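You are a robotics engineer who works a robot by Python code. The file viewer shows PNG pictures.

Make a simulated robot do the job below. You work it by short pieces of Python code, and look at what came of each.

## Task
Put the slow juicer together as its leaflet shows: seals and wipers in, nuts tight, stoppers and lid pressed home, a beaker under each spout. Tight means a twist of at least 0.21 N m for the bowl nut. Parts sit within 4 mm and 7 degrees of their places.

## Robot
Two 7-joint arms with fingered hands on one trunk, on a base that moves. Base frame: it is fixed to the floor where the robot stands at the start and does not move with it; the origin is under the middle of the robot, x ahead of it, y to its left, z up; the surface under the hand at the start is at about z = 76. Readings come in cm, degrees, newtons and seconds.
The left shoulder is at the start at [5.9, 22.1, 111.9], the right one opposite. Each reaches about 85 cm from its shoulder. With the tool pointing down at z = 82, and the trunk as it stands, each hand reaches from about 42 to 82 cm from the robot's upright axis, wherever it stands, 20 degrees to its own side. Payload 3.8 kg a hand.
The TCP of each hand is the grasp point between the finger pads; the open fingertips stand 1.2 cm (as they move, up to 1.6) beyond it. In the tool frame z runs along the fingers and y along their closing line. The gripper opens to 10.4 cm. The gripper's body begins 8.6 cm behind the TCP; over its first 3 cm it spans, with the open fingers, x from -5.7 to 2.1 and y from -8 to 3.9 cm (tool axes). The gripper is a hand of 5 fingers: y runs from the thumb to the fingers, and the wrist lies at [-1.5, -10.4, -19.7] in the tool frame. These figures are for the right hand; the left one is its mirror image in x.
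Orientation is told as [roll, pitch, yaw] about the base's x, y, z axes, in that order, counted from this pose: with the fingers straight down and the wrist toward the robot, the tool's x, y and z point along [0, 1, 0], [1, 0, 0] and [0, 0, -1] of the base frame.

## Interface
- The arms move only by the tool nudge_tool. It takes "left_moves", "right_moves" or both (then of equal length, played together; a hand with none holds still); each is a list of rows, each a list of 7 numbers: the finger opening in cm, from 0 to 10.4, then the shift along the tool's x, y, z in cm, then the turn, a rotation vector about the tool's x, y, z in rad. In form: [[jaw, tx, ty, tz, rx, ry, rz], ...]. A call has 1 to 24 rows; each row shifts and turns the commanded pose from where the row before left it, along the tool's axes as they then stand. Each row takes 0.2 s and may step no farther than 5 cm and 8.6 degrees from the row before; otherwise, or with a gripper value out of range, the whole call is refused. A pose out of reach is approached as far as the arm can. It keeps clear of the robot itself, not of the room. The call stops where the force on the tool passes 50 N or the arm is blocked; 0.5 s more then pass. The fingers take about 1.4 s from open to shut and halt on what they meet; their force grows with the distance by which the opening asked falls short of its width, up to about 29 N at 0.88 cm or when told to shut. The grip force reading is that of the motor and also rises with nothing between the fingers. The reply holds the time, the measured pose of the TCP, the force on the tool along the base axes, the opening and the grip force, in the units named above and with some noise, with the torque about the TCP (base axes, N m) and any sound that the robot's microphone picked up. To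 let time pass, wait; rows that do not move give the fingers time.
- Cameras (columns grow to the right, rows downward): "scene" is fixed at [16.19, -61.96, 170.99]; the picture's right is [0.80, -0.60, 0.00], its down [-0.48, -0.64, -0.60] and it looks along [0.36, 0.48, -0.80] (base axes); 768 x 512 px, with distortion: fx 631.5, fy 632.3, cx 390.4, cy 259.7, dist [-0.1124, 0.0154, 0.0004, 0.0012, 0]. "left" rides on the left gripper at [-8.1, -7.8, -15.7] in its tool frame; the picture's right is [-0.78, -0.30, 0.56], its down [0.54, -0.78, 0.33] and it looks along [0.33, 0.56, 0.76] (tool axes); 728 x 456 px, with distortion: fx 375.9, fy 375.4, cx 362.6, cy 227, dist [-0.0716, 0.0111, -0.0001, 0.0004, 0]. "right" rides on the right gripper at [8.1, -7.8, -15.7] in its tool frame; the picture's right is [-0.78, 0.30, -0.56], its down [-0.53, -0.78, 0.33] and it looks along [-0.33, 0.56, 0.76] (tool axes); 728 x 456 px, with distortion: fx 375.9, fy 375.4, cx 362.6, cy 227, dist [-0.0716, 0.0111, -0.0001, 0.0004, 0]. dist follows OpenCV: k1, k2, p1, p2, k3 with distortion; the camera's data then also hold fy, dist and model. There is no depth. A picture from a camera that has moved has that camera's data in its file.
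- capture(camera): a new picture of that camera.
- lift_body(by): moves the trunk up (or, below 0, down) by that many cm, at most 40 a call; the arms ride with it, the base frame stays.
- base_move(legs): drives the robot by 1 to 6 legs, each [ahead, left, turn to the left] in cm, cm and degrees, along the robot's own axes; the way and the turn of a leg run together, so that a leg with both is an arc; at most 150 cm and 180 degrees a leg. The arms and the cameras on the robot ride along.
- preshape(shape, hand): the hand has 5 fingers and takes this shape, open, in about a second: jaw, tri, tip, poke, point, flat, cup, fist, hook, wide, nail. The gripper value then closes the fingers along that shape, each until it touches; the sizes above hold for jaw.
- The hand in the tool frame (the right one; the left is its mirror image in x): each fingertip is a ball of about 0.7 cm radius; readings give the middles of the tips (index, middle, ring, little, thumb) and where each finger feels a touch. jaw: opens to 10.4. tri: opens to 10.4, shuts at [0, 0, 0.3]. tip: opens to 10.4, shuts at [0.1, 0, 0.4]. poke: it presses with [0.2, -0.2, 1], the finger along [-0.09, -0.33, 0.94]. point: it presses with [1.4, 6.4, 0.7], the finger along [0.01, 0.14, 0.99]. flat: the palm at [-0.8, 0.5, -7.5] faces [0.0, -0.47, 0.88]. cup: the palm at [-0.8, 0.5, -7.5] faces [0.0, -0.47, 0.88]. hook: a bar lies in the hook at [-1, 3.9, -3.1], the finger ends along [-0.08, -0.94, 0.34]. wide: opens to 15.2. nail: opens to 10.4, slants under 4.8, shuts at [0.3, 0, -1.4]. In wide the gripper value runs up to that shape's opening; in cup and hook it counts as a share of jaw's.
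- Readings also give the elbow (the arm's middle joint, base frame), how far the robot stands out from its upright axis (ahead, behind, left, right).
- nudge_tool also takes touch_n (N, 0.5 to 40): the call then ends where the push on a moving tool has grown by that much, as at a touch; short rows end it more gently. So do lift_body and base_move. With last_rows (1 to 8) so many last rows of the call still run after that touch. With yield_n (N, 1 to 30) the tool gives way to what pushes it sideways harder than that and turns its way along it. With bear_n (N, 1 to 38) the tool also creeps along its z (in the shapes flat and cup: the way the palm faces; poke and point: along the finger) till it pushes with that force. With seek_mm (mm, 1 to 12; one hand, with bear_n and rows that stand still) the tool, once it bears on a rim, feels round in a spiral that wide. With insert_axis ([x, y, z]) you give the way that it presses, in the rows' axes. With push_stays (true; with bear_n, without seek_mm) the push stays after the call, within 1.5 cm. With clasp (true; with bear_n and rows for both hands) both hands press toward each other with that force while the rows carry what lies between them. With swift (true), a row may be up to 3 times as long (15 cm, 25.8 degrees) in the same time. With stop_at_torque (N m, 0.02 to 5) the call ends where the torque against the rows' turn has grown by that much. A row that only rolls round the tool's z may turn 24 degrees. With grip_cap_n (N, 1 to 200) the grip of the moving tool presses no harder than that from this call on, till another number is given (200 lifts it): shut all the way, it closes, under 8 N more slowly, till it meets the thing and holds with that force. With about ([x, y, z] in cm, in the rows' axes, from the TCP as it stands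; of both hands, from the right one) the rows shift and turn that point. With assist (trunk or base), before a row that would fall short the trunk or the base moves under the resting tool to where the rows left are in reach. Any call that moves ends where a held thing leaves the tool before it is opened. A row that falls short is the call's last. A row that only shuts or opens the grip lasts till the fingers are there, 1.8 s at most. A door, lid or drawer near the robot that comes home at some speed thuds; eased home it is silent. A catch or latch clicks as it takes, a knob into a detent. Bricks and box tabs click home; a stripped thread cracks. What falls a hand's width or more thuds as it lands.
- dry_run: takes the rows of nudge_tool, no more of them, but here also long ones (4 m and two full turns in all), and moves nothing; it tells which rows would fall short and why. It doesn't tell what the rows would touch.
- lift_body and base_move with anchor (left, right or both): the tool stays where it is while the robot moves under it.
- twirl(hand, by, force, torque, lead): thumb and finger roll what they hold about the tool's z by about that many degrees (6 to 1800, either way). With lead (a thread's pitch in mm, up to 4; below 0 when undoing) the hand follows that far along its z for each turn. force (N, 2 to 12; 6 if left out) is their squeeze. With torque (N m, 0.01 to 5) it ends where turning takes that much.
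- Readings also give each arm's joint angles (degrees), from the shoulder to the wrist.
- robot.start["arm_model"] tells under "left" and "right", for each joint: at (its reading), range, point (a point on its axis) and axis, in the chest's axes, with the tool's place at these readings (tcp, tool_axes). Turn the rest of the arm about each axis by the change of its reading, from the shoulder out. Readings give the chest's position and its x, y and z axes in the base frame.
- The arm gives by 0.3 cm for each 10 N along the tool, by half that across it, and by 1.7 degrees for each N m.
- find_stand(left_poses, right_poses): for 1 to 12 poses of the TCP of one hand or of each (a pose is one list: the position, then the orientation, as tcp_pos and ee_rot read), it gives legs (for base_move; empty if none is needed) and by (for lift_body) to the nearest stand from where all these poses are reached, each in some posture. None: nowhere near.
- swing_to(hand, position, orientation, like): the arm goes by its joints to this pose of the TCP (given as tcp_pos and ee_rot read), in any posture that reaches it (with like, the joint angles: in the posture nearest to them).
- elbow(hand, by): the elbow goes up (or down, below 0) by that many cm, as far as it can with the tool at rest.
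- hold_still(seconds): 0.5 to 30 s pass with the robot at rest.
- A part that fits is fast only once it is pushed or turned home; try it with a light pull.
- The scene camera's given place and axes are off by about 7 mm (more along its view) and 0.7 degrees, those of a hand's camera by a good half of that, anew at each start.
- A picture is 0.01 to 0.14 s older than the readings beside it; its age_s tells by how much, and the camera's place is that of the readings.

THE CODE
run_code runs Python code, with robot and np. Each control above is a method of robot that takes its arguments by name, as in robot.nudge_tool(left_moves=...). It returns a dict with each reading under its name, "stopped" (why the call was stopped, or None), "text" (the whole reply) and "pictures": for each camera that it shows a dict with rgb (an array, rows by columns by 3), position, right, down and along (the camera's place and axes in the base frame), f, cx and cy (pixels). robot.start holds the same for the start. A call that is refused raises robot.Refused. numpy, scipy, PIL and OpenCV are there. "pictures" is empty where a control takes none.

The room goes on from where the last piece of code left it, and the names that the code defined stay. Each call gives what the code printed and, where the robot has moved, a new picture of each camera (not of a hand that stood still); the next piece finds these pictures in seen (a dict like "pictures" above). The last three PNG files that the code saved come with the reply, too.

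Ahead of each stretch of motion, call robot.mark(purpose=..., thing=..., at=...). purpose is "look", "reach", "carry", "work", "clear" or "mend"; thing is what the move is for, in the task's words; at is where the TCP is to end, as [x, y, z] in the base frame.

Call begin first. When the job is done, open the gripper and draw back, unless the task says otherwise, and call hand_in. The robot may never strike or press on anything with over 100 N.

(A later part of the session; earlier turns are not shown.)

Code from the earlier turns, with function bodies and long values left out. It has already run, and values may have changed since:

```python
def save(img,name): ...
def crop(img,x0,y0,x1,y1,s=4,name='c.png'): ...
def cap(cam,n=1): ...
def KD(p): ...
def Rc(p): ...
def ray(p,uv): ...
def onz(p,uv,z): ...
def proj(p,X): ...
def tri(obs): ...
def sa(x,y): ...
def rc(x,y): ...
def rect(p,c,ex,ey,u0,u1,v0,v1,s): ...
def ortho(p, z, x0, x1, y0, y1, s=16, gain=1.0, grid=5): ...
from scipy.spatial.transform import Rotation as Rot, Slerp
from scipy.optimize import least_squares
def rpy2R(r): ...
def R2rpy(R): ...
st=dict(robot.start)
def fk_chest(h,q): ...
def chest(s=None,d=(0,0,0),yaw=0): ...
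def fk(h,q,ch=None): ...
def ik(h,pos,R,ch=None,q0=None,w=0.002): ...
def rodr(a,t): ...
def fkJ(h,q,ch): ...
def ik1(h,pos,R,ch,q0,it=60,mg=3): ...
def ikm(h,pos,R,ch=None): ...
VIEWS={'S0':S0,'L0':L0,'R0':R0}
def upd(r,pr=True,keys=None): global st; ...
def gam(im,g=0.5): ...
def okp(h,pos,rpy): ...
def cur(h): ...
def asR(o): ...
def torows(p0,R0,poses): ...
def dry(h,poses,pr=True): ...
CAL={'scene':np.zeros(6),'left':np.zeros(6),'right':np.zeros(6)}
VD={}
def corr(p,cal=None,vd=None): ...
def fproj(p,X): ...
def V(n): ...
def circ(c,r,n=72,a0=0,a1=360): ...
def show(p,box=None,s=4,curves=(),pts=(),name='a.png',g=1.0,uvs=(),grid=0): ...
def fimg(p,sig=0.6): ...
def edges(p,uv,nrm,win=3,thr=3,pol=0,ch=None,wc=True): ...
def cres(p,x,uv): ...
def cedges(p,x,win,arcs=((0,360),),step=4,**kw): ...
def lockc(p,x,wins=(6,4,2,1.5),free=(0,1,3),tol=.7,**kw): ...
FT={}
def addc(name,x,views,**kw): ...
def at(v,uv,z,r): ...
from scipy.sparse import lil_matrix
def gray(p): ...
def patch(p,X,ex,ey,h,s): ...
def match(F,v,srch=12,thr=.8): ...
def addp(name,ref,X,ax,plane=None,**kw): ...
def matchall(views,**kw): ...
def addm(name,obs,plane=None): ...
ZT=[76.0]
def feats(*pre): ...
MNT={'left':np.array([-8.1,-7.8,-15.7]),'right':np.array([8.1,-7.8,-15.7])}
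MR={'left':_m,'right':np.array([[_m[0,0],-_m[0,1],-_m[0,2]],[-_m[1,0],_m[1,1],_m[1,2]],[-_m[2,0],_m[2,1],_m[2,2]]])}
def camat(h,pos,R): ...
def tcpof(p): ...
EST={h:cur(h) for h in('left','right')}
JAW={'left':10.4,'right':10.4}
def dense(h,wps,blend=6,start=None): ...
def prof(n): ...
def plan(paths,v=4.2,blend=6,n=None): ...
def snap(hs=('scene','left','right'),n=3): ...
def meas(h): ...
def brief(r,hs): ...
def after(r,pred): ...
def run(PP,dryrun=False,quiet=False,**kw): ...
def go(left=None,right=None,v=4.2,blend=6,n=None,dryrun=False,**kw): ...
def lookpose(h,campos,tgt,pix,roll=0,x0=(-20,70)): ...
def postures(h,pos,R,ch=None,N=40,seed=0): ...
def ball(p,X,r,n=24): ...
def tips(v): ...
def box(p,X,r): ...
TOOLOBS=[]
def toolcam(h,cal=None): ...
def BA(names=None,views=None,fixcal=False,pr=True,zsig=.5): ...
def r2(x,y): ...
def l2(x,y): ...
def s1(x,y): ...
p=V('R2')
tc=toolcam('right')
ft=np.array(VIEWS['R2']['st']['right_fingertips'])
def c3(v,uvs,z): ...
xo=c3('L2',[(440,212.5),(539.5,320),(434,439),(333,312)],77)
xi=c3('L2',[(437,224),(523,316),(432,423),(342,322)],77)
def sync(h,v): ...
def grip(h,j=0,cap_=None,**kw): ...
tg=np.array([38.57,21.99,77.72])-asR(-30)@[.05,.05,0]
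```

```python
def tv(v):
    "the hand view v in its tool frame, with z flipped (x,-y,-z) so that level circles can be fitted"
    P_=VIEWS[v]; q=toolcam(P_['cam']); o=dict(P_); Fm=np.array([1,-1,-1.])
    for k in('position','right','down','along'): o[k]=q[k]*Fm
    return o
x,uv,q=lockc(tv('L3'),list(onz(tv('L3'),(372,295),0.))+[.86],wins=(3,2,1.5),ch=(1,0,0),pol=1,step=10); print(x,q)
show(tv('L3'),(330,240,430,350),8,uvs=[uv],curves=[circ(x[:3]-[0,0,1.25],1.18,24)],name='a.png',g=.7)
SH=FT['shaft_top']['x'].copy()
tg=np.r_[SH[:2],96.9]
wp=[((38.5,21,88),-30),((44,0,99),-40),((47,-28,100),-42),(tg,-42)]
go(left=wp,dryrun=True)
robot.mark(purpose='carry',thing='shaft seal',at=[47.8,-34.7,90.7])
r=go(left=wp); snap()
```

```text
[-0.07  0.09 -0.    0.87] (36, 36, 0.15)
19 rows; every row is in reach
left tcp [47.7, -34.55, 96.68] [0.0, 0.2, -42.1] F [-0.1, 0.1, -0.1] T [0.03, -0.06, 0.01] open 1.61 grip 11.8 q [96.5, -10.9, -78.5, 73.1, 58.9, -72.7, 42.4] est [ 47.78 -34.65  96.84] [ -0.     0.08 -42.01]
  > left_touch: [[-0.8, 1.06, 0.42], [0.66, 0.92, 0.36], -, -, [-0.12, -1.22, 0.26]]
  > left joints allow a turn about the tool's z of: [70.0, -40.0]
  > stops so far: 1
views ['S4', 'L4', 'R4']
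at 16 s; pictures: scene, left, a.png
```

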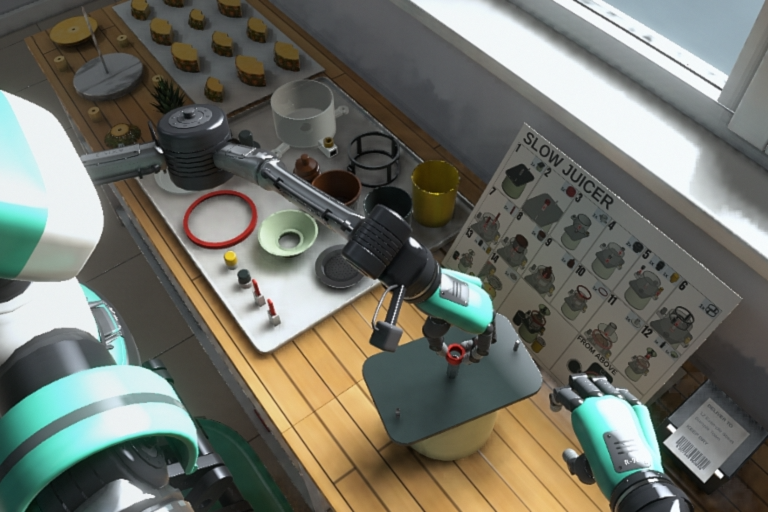

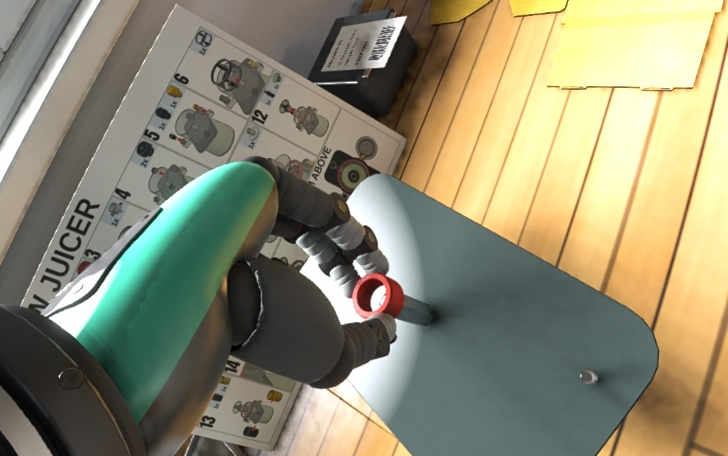

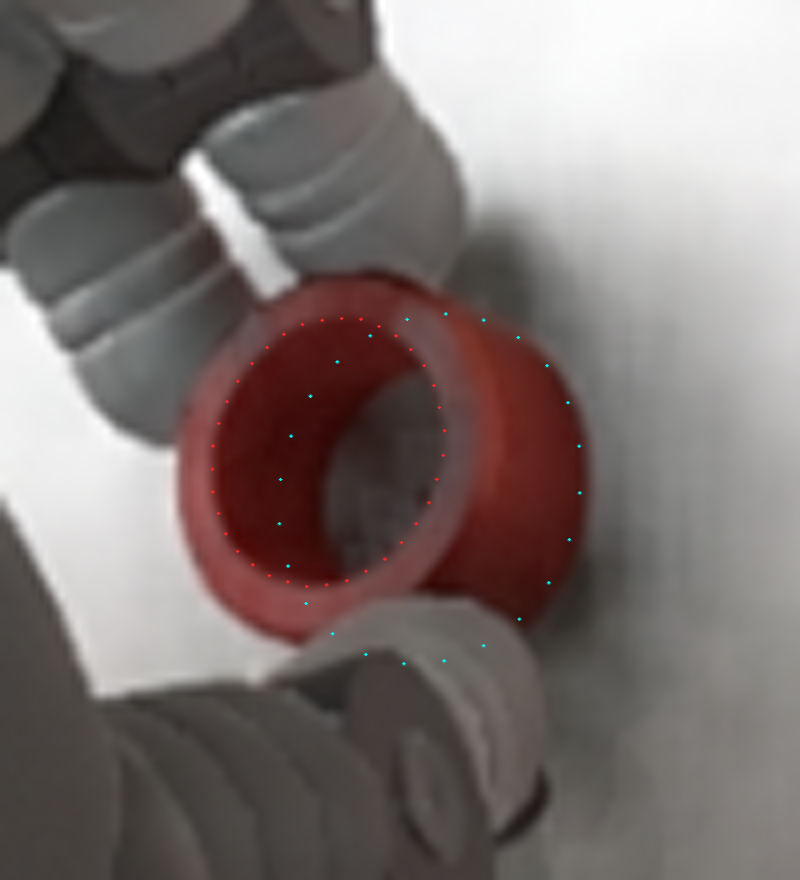

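```python
def hexa(c,r,a0): 
    a=np.radians(a0+np.arange(7)*60); P_=np.c_[c[0]+r*np.cos(a),c[1]+r*np.sin(a),np.full(7,c[2])]; return np.concatenate([np.linspace(P_[i],P_[i+1],4,endpoint=False) for i in range(6)])
matchall(['L4','R4'],srch=8)
FT['nstud']['obs']['L4']=np.array([590.5,378.])
BA(pr=['L4','R4'])
x,uv,q=lockc(tv('L4'),[-.07,.09,0,.87],wins=(3,2,1.5),ch=(0,1,0),thr=2,step=10); print(x,q)
p,R=sync('left','L4'); sc=p+R@(x[:3]*[1,-1,-1]); print('seal top',sc,'shaft',FT['shaft_top']['x'])
SH=FT['shaft_top']['x']
cv_=[circ(sc,1.2,24),circ(sc-[0,0,1.3],1.2,24),circ(SH-[0,0,.5],.8,18),circ(np.r_[SH[:2],89.4],.8,18)]
a=show(V('L4'),(340,250,460,350),8,curves=cv_,name='a.png',g=.7)
b=show(V('R4'),(185,135,275,235),9,curves=cv_,name='b.png',g=.7)
show(V('L4'),(560,350,620,400),12,pts=[FT['nstud']['x']],name='c.png',g=.7,grid=10)
```

```text
L4 matched 17
R4 matched 20
cost 256 1556 zt 75.78 [0.12]
scene [-0.37  0.14  1.46  0.11  0.71  0.48] [0.17 0.13 0.16 0.07 0.09 0.09]
left [-0.17 -0.01 -0.18 -0.09 -0.05 -0.27] [0.05 0.05 0.11 0.09 0.1  0.09]
right [ 0.1   0.36 -0.42  0.32  0.51 -0.12] [0.05 0.06 0.11 0.1  0.09 0.08]
L4 [ 0.05 -0.03  0.07  0.02  0.08  0.  ] pts 18 0.1 [('nstud', 1.17)]
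R4 [ 0.   -0.03 -0.05  0.04  0.03  0.03] pts 20 0.07 []
[-0.13  0.04  0.    0.86] (36, 36, 0.25)
sync left [ 47.78 -34.65  96.84] [ -0.     0.08 -42.01] -> [ 47.67 -34.74  96.71] [ -0.08   0.3  -41.99]
seal top [ 47.55 -34.8   96.71] shaft [ 47.85 -34.66  94.49]
at 16 s; pictures: a.png, b.png, c.png
```

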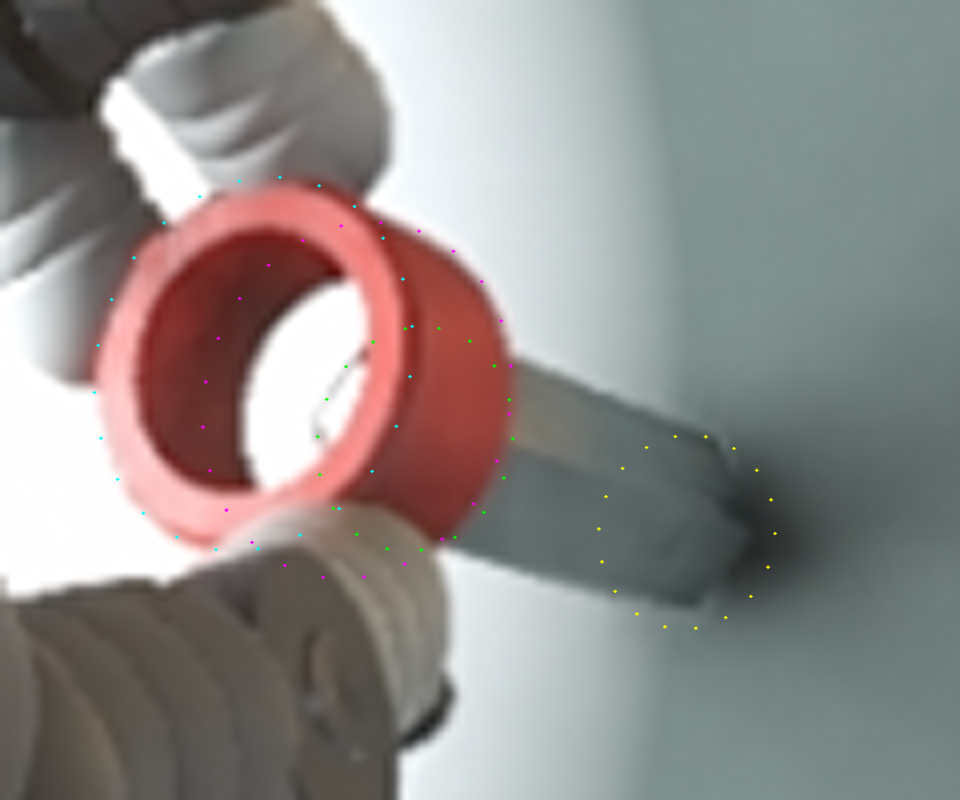

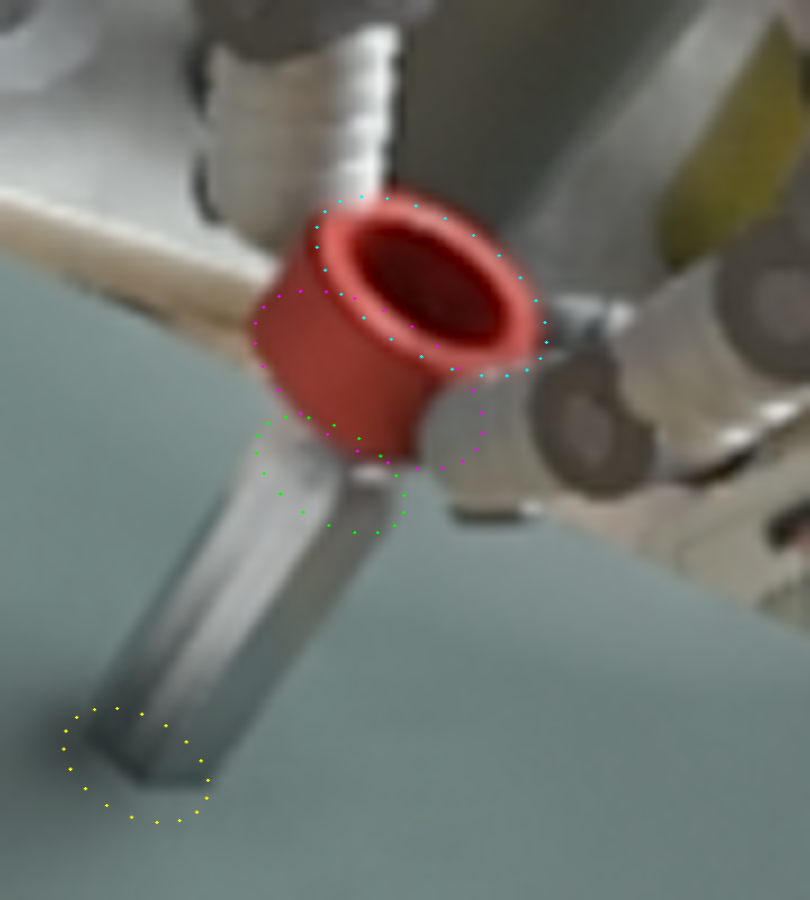

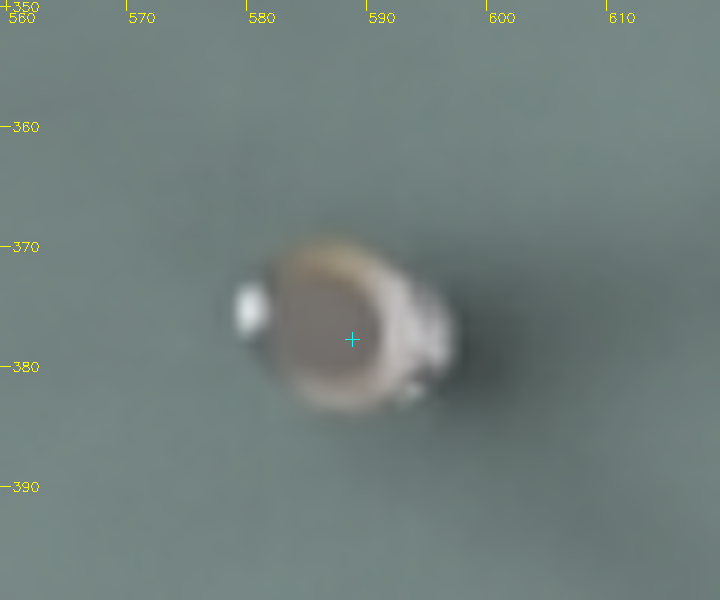

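```python
FT['nstud']['obs']['L4']=np.array([586.6,376.6]); BA(pr=['L4']); feats('nstud','fstud','shaft')
p,R=sync('left','L4'); sc=p+R@(x[:3]*[1,-1,-1]); d=np.r_[FT['shaft_top']['x'][:2]-sc[:2],0]; print(d)
p0,R0_=EST['left']
robot.mark(purpose='carry',thing='shaft seal',at=[47.9,-34.6,91])
r=go(left=[(p0+d+[0,0,-.6],R0_),(p0+d+[0,0,-6.3],R0_)],v=.6,blend=.3,touch_n=5)
snap(('left','right'))
```

```text
cost 248 1556 zt 75.79 [0.12]
scene [-0.35  0.16  1.48  0.12  0.69  0.47] [0.17 0.13 0.16 0.07 0.09 0.09]
left [-0.17 -0.   -0.19 -0.08 -0.06 -0.27] [0.05 0.05 0.11 0.09 0.1  0.09]
right [ 0.11  0.36 -0.4   0.34  0.49 -0.12] [0.05 0.06 0.11 0.1  0.08 0.08]
L4 [ 0.07 -0.01  0.05  0.03  0.08  0.01] pts 18 0.06 []
shaft_top [ 47.86 -34.66  94.5 ] [0.08 0.06 0.1 ] ['R0', 'R1', 'S0', 'R2']
nstud [ 37.84 -35.1   92.22] [0.07 0.06 0.11] ['R1', 'R2', 'S2', 'L4']
fstud [ 57.48 -37.3   92.22] [0.09 0.07 0.11] ['R1', 'R0', 'R2', 'S0']
sync left [ 47.78 -34.65  96.84] [ -0.     0.08 -42.01] -> [ 47.63 -34.73  96.7 ] [ -0.09   0.29 -42.  ]
[0.35 0.13 0.  ]
left tcp [47.86, -34.58, 91.37] [-0.3, 0.0, -42.1] F [0.5, -0.3, 2.6] T [-0.05, 0.0, -0.02] open 1.76 grip 11.6 q [96.9, -9.5, -88.5, 73.4, 60.8, -63.7, 46.8] est [ 47.92 -34.52  91.26] [ -0.21  -0.05 -42.01]
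  > left_touch: [[-0.69, 1.06, 0.37], [0.6, 0.87, 0.44], -, -, [-0.11, -1.28, 0.22]]
  > left joints allow a turn about the tool's z of: [70.0, -40.0]
  > stops so far: 1
  > stopped in row 13 (left hand): the force on the tool changed by as much as was asked; the commanded pose now lies on the row's line, as far along as the tool got
views ['L5', 'R5']
at 19 s; pictures: scene, left
```

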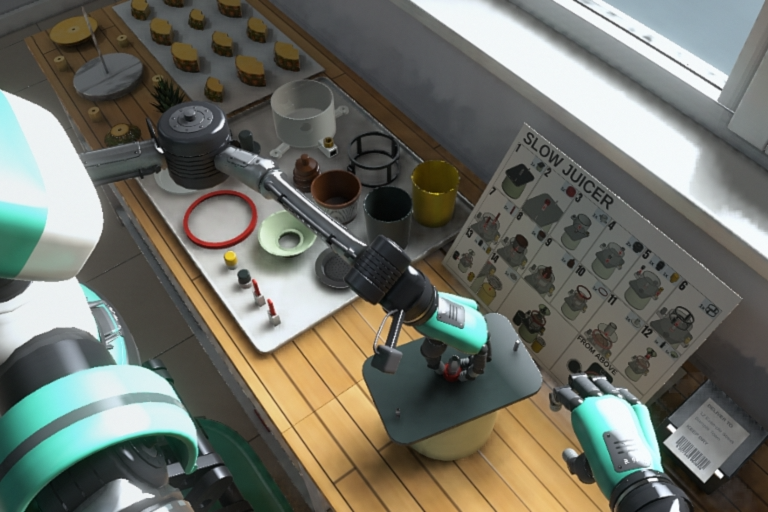

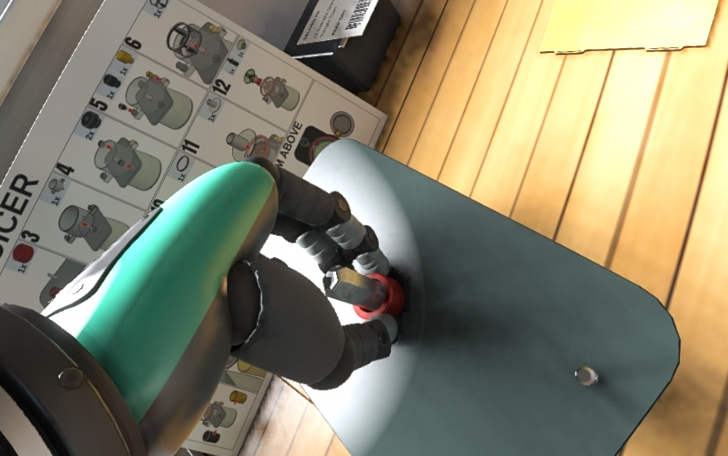

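```python
matchall(['L5'],srch=8); BA(pr=['L5'])
def fitcurve(fn,x,views,wins=(4,2,1.5),free=None,pr=True,tol=.8,prior=None,**kw):
    "fn(x,view)-> list of open polylines (N x 3); fits x to the edges in the views"
    x=np.array(x,float); free=list(range(len(x))) if free is None else list(free); PV={v:(V(v) if isinstance(v,str) else v) for v in views} if not isinstance(views,dict) else views
    def pn(x,v):
        U=[];N=[]
        for cv in fn(x,v):
            u=fproj(PV[v],cv); t=np.gradient(u,axis=0); t/=np.linalg.norm(t,axis=1,keepdims=True)+1e-9; U.append(u);N.append(np.c_[-t[:,1],t[:,0]])
        return np.concatenate(U),np.concatenate(N)
    x00=x.copy()
    for w in wins:
        O={}
        for v in PV:
            u,n=pn(x,v); o,ok=edges(PV[v],u,n,w,**kw); O[v]=(o,ok,n)
        def f(vv):
            y=x.copy(); y[free]=vv; r=[((pn(y,v)[0]-O[v][0])*O[v][2]).sum(1)[O[v][1]] for v in PV]
            if prior is not None: r.append(((y-x00)/prior*.3)[free])
            return np.concatenate(r)
        s=least_squares(f,x[free],loss='cauchy',f_scale=max(w/5,.35)); x[free]=s.x
    out={}
    for v in PV:
        r=((pn(x,v)[0]-O[v][0])*O[v][2]).sum(1); k=O[v][1]&(np.abs(r)<tol); out[v]=O[v][0][k]
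        if pr: print('  ',v,int(k.sum()),len(k),round(float(r[k].std()),2) if k.any() else None)
    if pr: print(x)
    return x,out
def seg(a,b,n=20): return np.linspace(np.array(a,float),np.array(b,float),n)
def platefn(x,v):
    cx,cy,z,th,a,b=x; R=Rot.from_euler('z',th,degrees=True).as_matrix(); c=np.array([cx,cy,z]); T=lambda P_:P_@R.T+c
    S={'left':seg([-a+3,b,0],[a-3,b,0]),'right':seg([-a+3,-b,0],[a-3,-b,0]),'near':seg([-a,-b+3,0],[-a,b-3,0],12),'far':seg([a,-b+3,0],[a,b-3,0],12)}
    return [T(S[k]) for k in {'R1':('left','right','near','far'),'R0':('left','far'),'R2':('left','right','near','far'),'S2':('left','far'),'L4':('right','near'),'L5':('right','near')}[v]]
PL,o=fitcurve(platefn,[47.86,-34.66,89.7,-15,12.3,7.2],['R1','R0','R2','S2','L4','L5'],wins=(8,5,3,1.5))
show(V('R2'),(20,110,320,320),4,uvs=[o['R2']],curves=[circ(np.r_[SH[:2],PL[2]],.72,12)],name='a.png',g=.7)
show(V('R5'),(165,170,255,260),9,curves=[circ(np.r_[SH[:2],PL[2]],1.2,24)],name='b.png',g=.7)
sync('left','L5')
```

```text
L5 matched 20
cost 253 1602 zt 75.82 [0.12]
scene [-0.34  0.15  1.54  0.12  0.69  0.46] [0.17 0.12 0.16 0.07 0.09 0.08]
left [-0.17 -0.01 -0.18 -0.09 -0.05 -0.27] [0.04 0.05 0.11 0.09 0.09 0.08]
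right [ 0.11  0.36 -0.38  0.35  0.49 -0.13] [0.05 0.05 0.11 0.1  0.08 0.08]
L5 [ 0.09 -0.08  0.02  0.02  0.07  0.03] pts 20 0.06 []
   R1 50 64 0.25
   R0 5 32 0.39
   R2 62 64 0.21
   S2 32 32 0.17
   L4 26 32 0.23
   L5 23 32 0.29
[ 47.81 -34.68  89.86 -15.07  11.62   6.98]
sync left [ 47.92 -34.52  91.26] [ -0.21  -0.05 -42.01] -> [ 47.92 -34.59  91.11] [ -0.17  -0.07 -41.97]
at 19 s; pictures: a.png, b.png
```

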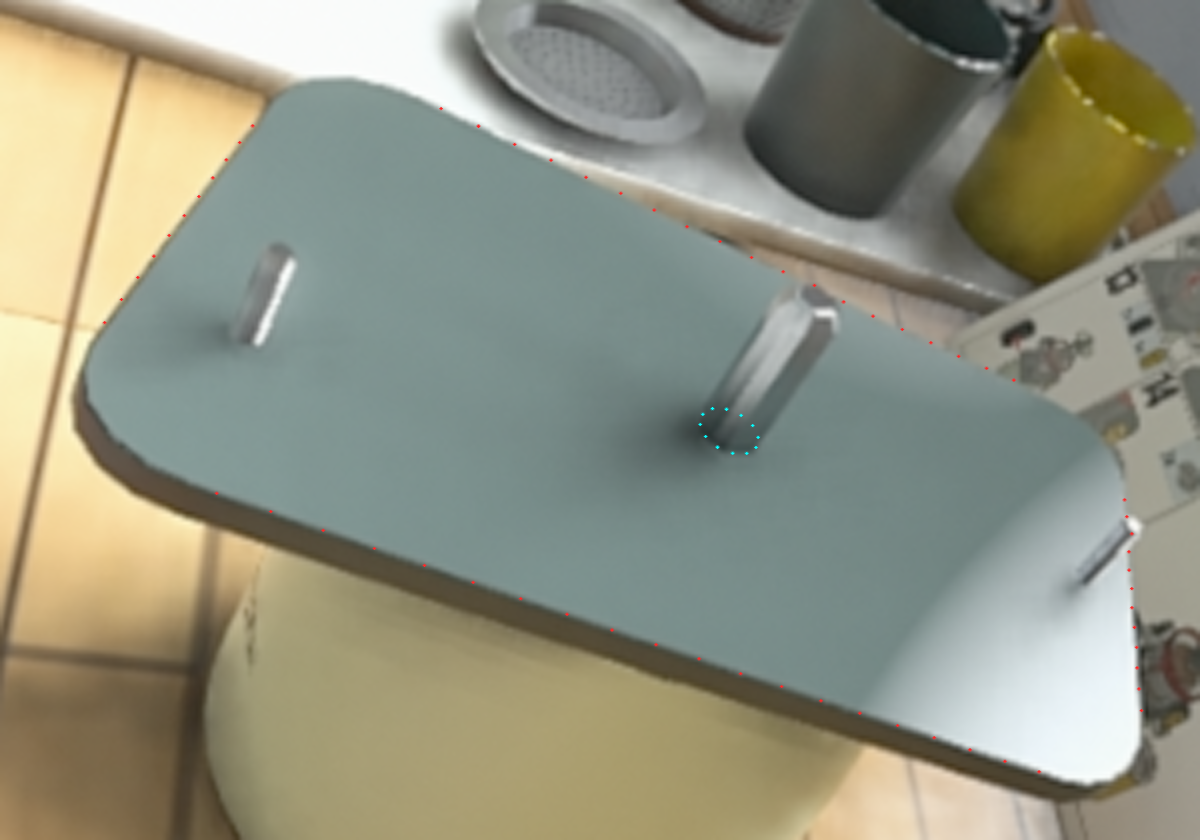

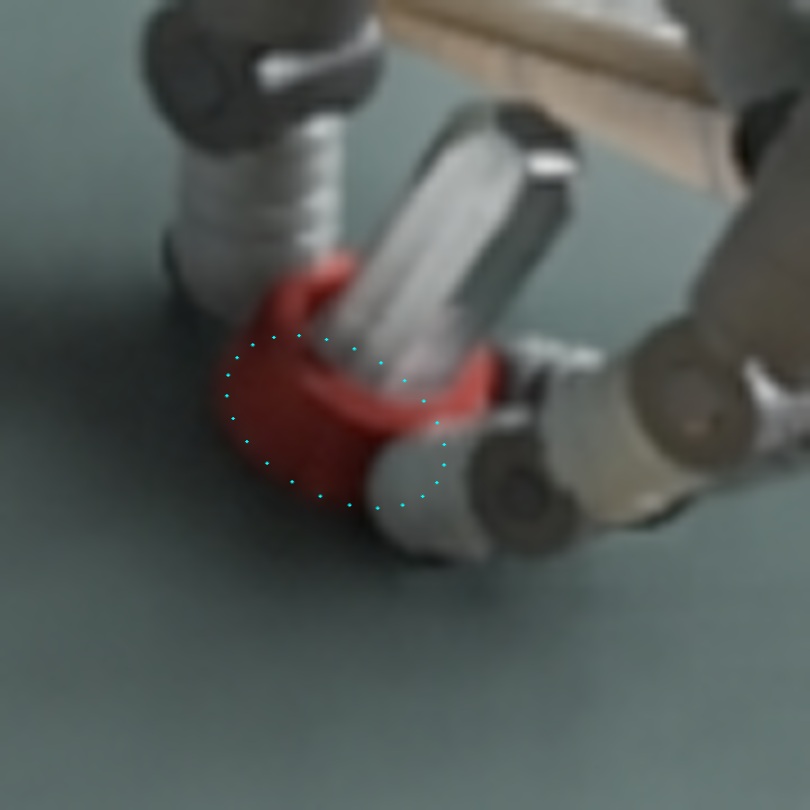

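```python
show(V('S2'),(255,65,365,170),11,name='a.png',g=1.3,grid=10)
show(V('L0'),(270,235,425,390),7,name='b.png',g=1.2,grid=10)
show(V('R2'),(170,10,280,100),11,name='c.png',g=1.2,grid=10)
```

```text
at 19 s; pictures: a.png, b.png, c.png
```

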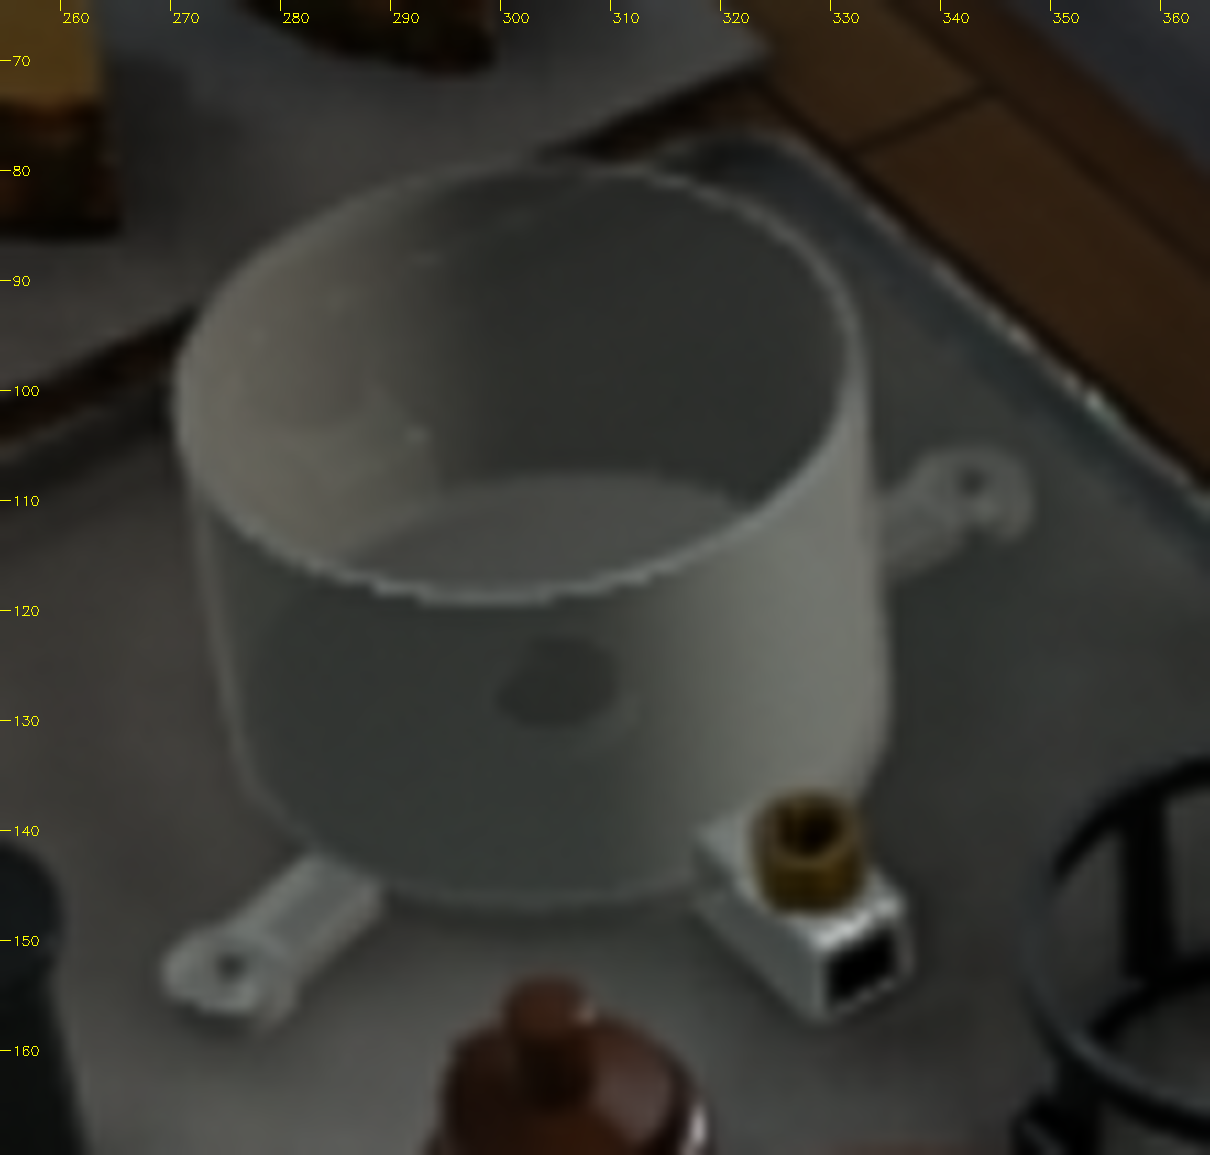

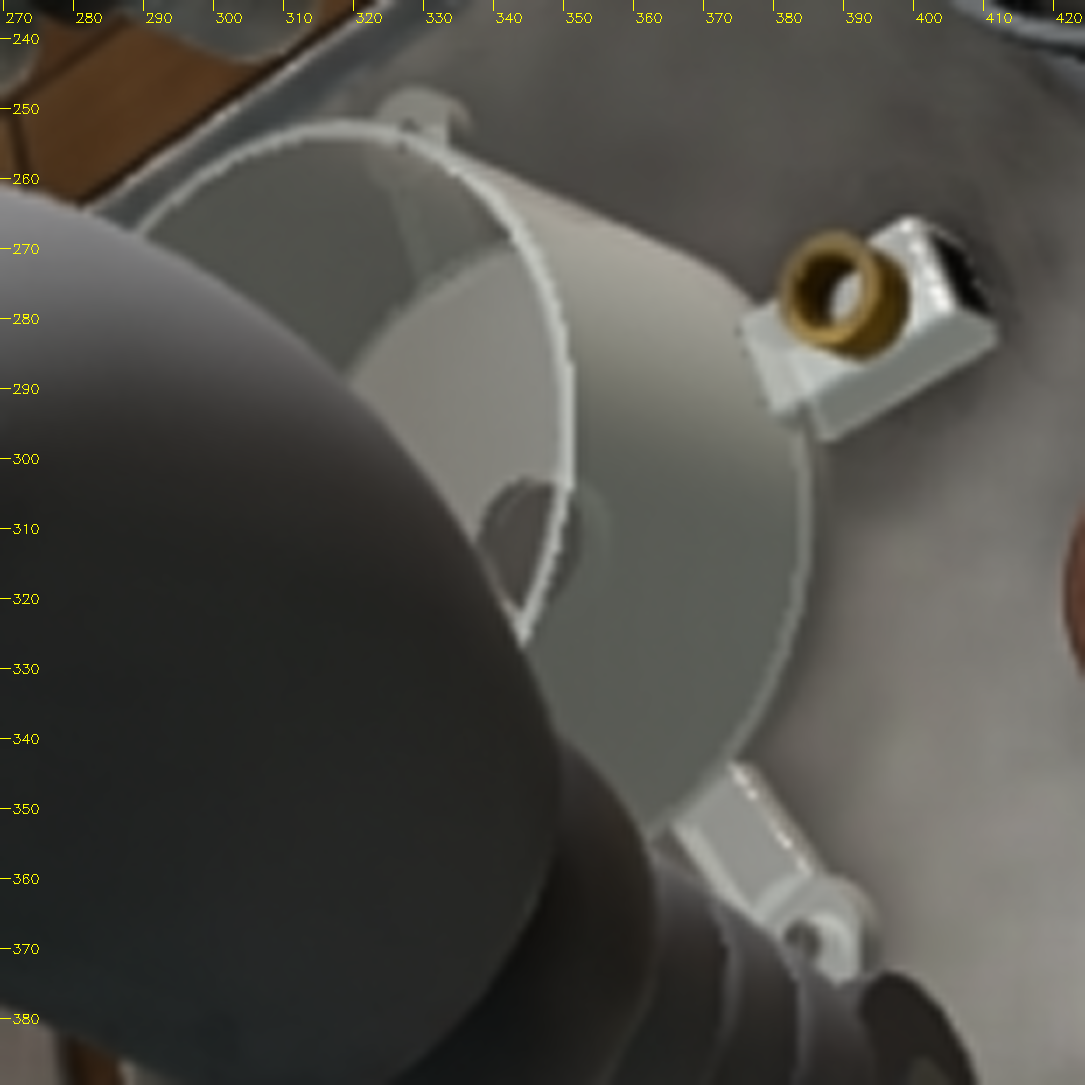

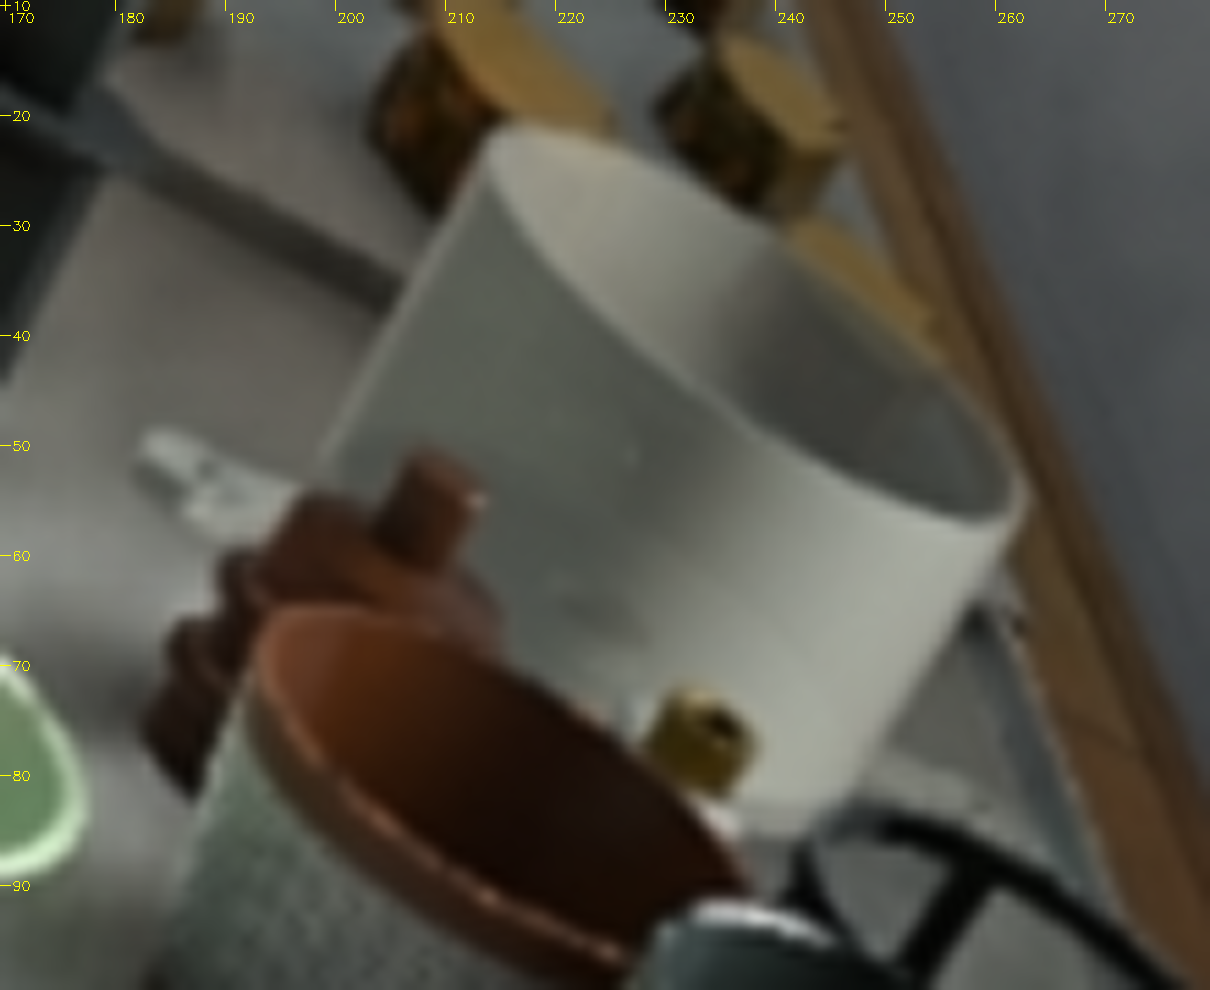

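```python
addm('b_near',{'S2':(275.5,152.3),'L0':(384,368.8),'R2':(188.5,52.2)})
addm('b_far',{'S2':(342.8,108.4),'L0':(327.8,253)})
addm('b_ycol',{'S2':(328.2,139.8),'L0':(387.5,275.8),'R2':(234.5,75.2)})
addm('b_hole',{'S2':(305.3,126.4),'L0':(345.3,312.5)})
for k in('b_near','b_far','b_ycol','b_hole'): print(k,*tri([(V(v),u) for v,u in FT[k]['obs'].items()]))
z=85.5
xs=c3('S2',[(270.3,101),(302,78.8),(332.6,96),(299,119.4)],z); xl=c3('L0',[(289,266.5),(318,251.8),(351.3,293),(344.6,326)],z); xr=c3('R2',[(213.6,23),(240,38),(262.5,54),(237,49)],z); print(xs,xl,xr)
addc('b_rim',xs,[('S2',dict(x=xs)),('L0',dict(x=xl,arcs=((-150,20),)))],wins=(2,1.5),pol=-1,thr=2)
BA(pr=['S2','L0']); feats('b_')
x=FT['b_rim']['x']
show(V('R2'),(170,10,280,100),8,curves=[circ(x[:3],x[3]),circ([x[0],x[1],76.5],x[3])],name='c.png',g=1.2)
show(V('L3'),(0,100,260,330),4,curves=[circ(x[:3],x[3]),circ([x[0],x[1],76.5],x[3])],pts=[FT['b_ycol']['x']],name='a.png',g=.8)
for k in('b_near','b_far','b_ycol'):
    d=FT[k]['x'][:2]-x[:2]; print(k,np.linalg.norm(d),np.degrees(np.arctan2(d[1],d[0])))
for k in('nstud','fstud'):
    d=FT[k]['x'][:2]-FT['shaft_top']['x'][:2]; print(k,np.linalg.norm(d),np.degrees(np.arctan2(d[1],d[0])))
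```

```text
b_near [56.7  31.01 77.18] [array([0.1, 0. ]), array([-0.1,  0. ]), array([-0.1, -0. ])]
b_far [75.93 33.74 77.57] [array([ 0.1, -0.2]), array([0.2, 0.3])]
b_ycol [66.26 24.99 79.7 ] [array([-0.1,  0.2]), array([-0.1,  0.1]), array([0.2, 0. ])]
b_hole [66.02 33.96 77.31] [array([-0.1,  0.1]), array([-0.1, -0.2])]
[np.float64(65.72716397809525), np.float64(33.46132447767835), 85.5, np.float64(6.577663023756954)] [np.float64(65.7420784044688), np.float64(33.697485643069534), 85.5, np.float64(6.516348712588398)] [np.float64(65.02515911460802), np.float64(30.18079588224671), 85.5, np.float64(5.594150253801795)]
b_rim S2 [65.78 33.36 85.5   6.65] (81, 87, 0.24)
b_rim L0 [65.75 33.64 85.5   6.51] (39, 41, 0.17)
cost 261 1684 zt 75.82 [0.12]
scene [-0.35  0.15  1.55  0.12  0.7   0.45] [0.16 0.12 0.16 0.07 0.09 0.08]
left [-0.17 -0.01 -0.18 -0.08 -0.05 -0.27] [0.04 0.05 0.11 0.09 0.09 0.08]
right [ 0.11  0.36 -0.38  0.35  0.49 -0.14] [0.05 0.05 0.1  0.1  0.08 0.08]
S2  pts 67 0.07 [('ringo', 0.12), ('b_rim', 0.21)]
L0 [-0.01 -0.04  0.01  0.04  0.01  0.03] pts 7 0.09 [('strhole', 0.11), ('bd', 0.22), ('by', 0.21), ('str', 0.34), ('hop', 0.19), ('b_rim', 0.17)]
b_near [56.7  31.   77.18] [0.13 0.19 0.23] ['S2', 'L0', 'R2']
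b_far [75.94 33.74 77.58] [0.36 0.37 0.48] ['S2', 'L0']
b_ycol [66.25 24.97 79.71] [0.15 0.16 0.21] ['S2', 'L0', 'R2']
b_hole [66.01 33.96 77.3 ] [0.29 0.39 0.52] ['S2', 'L0']
b_rim [66.2  34.2  84.74  6.65] [0.17 0.25 0.25 0.09] ['S2', 'L0']
b_near 10.023617644713502 -161.4001232982805
b_far 9.753320939871058 -2.7179445675280207
b_ycol 9.230224655838411 -89.65674650396923
nstud 10.028087153164616 -177.45676731531867
fstud 9.97343934478684 -15.312145004887343
at 19 s; pictures: c.png, a.png
```

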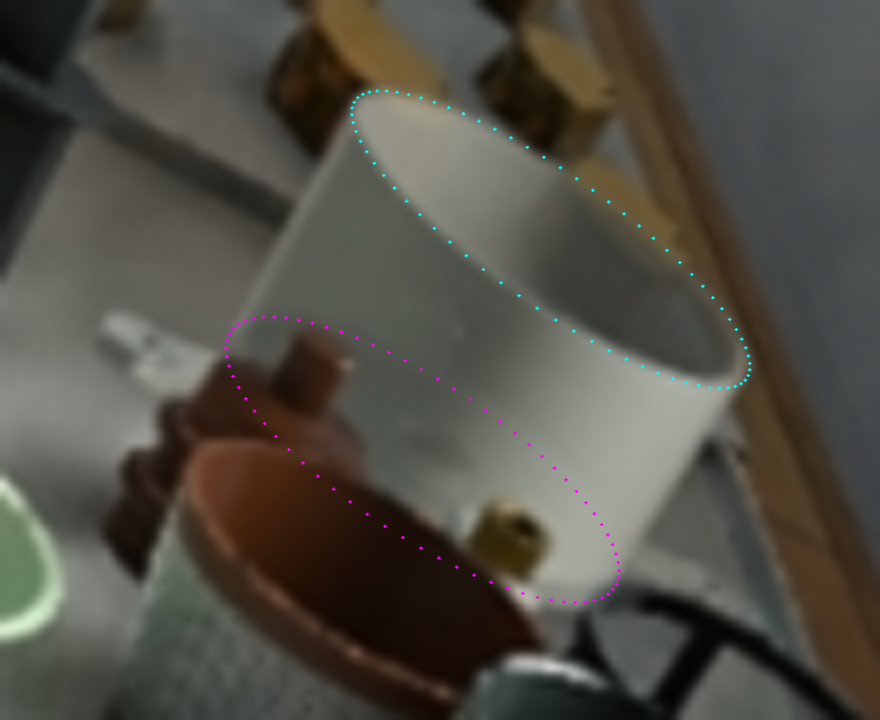

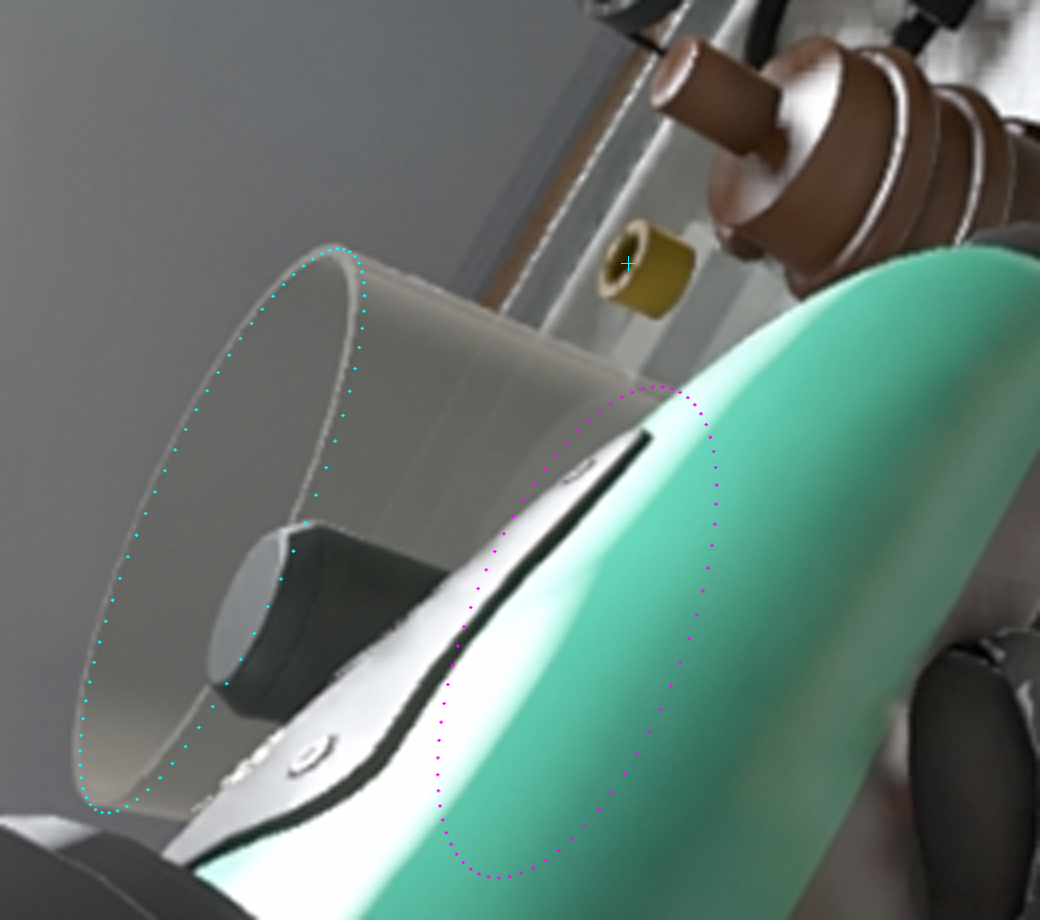

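```python
addc('b_rim',FT['b_rim']['x'],[('R2',dict(x=FT['b_rim']['x']+[-.1,-.1,0,-.1]))],wins=(1.5,1.5),pol=-1,thr=2,free=(0,1))
BA(pr=False); feats('b_rim')
BC=np.array([66.15,34.1])
for yw in(-15,-25):
    Rg=asR(yw); g=np.r_[BC,83.3]-Rg@[.55,0,0]; R2_=asR(yw-16); pl=np.r_[SH[:2],96.7]-R2_@[.55,0,0]
    r=dry('left',[((47.9,-34.5,99),-42),((52,0,101),-30),(g+[0,0,8],yw),(g,yw),(g+[0,0,13],yw),((55,3,104),yw-8),(pl+[0,0,7.5],yw-16),(pl,yw-16)],False); print(yw,r['text'].split('\n')[0])
p0,R0_=EST['left']
robot.mark(purpose='clear',thing='shaft seal',at=(p0+[0,0,6.5]).tolist())
grip('left',4.2)
r=go(left=[(p0+[0,0,6.5],R0_,5)],v=3)
```

```text
b_rim R2 [66.24 34.34 84.74  6.55] (48, 69, 0.21)
b_rim [66.18 34.14 84.78  6.62] [0.12 0.15 0.15 0.06] ['S2', 'L0', 'R2']
-15 every row is in reach
-25 every row is in reach
left tcp [48.03, -34.55, 91.3] [-0.2, 0.1, -42.1] F [-0.9, -0.7, -0.8] T [0.03, -0.04, -0.02] open 4.26 grip 0.0 q [96.9, -9.5, -88.5, 73.3, 60.8, -63.7, 46.6] est [ 47.98 -34.52  91.24] [ -0.19  -0.02 -42.  ]
  > left_mean force: [-0.1, -0.01, 0.67]
  > right_mean force: [-0.12, -0.08, -0.02]
  > left joints allow a turn about the tool's z of: [70.0, -40.0]
  > stops so far: 1
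[[-0.91, 2.8, 0.37], [0.89, 2.79, 0.42], [2.48, -0.72, -5.6], [3.58, -0.73, -6.23], [-0.04, -2.91, 0.33]]
left tcp [47.95, -34.71, 97.79] [-0.2, 0.1, -42.1] F [-0.3, 1.0, 0.7] T [-0.03, 0.01, -0.01] open 4.95 grip 0.1 q [104.8, -10.1, -85.7, 72.2, 68.5, -67.0, 44.8] est [ 47.93 -34.56  97.73] [ -0.18  -0.01 -42.  ]
  > left joints allow a turn about the tool's z of: [60.0, -40.0]
  > stops so far: 1
at 22 s; pictures: scene, left
```

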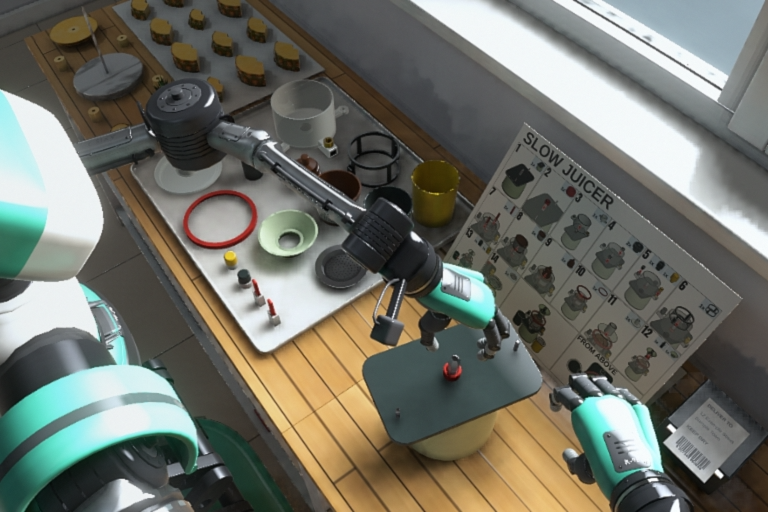

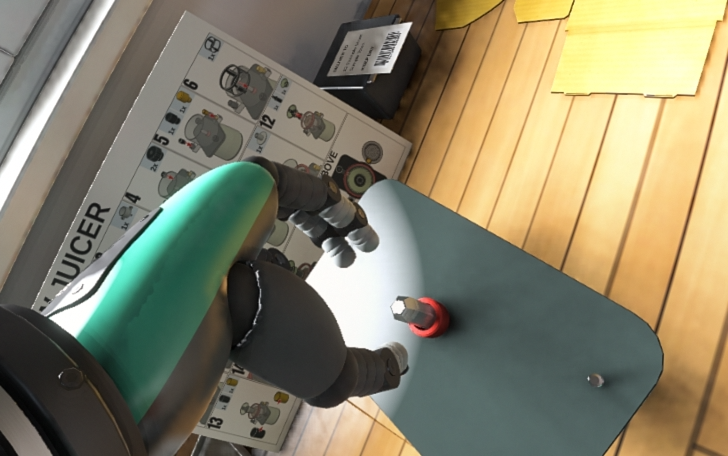

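```python
snap(('left','right'))
YB=-20; g=np.r_[66.18,34.14,83.3]-asR(YB)@[.55,0,0]
robot.mark(purpose='reach',thing='bowl',at=g.tolist())
upd(robot.preshape(shape='wide',hand='left'),False); JAW['left']=15.2; print(st['left_fingertips'],st['left_opening'])
r=go(left=[((50,-20,101),-36),((60,24,98),-22),(g+[0,0,5.5],YB)],blend=10)
snap()
```

```text
views ['L6', 'R6']
[[-0.62, 8.13, -1.38], [1.16, 8.01, -1.18], [2.77, 7.5, -1.31], [4.73, 7.03, -2.82], [0.1, -8.2, -1.28]] 14.9
left tcp [66.24, 33.51, 89.18] [0.0, -0.2, -20.2] F [-0.7, 1.0, 0.0] T [-0.02, 0.01, 0.01] open 15.21 grip 0.1 q [88.1, 57.0, -76.3, 59.3, 96.2, -55.2, -22.9] est [66.06 33.58 88.9 ] [  0.02  -0.07 -20.04]
  > left joints allow a turn about the tool's z of: [30.0, -120.0]
  > stops so far: 1
views ['S7', 'L7', 'R7']
at 27 s; pictures: scene, left
```

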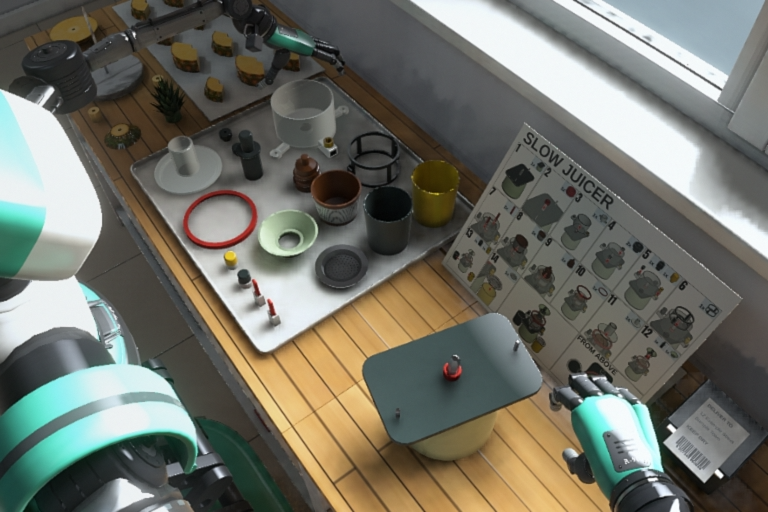

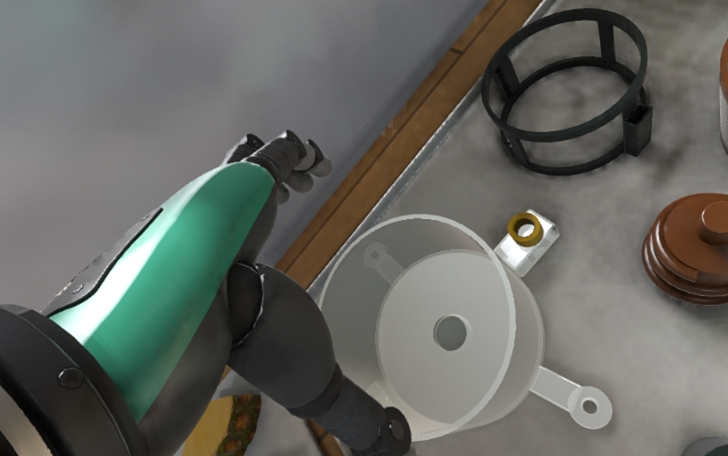

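```python
x=FT['b_rim']['x']
show(V('L7'),(310,190,630,456),4.5,curves=[circ(x[:3],x[3])],pts=[FT[k]['x'] for k in('b_near','b_far','b_ycol','b_hole')],name='a.png',g=1.2,grid=20)
show(V('L7'),(460,0,728,200),5,name='b.png',g=.55,grid=20)
```

```text
at 27 s; pictures: a.png, b.png
```

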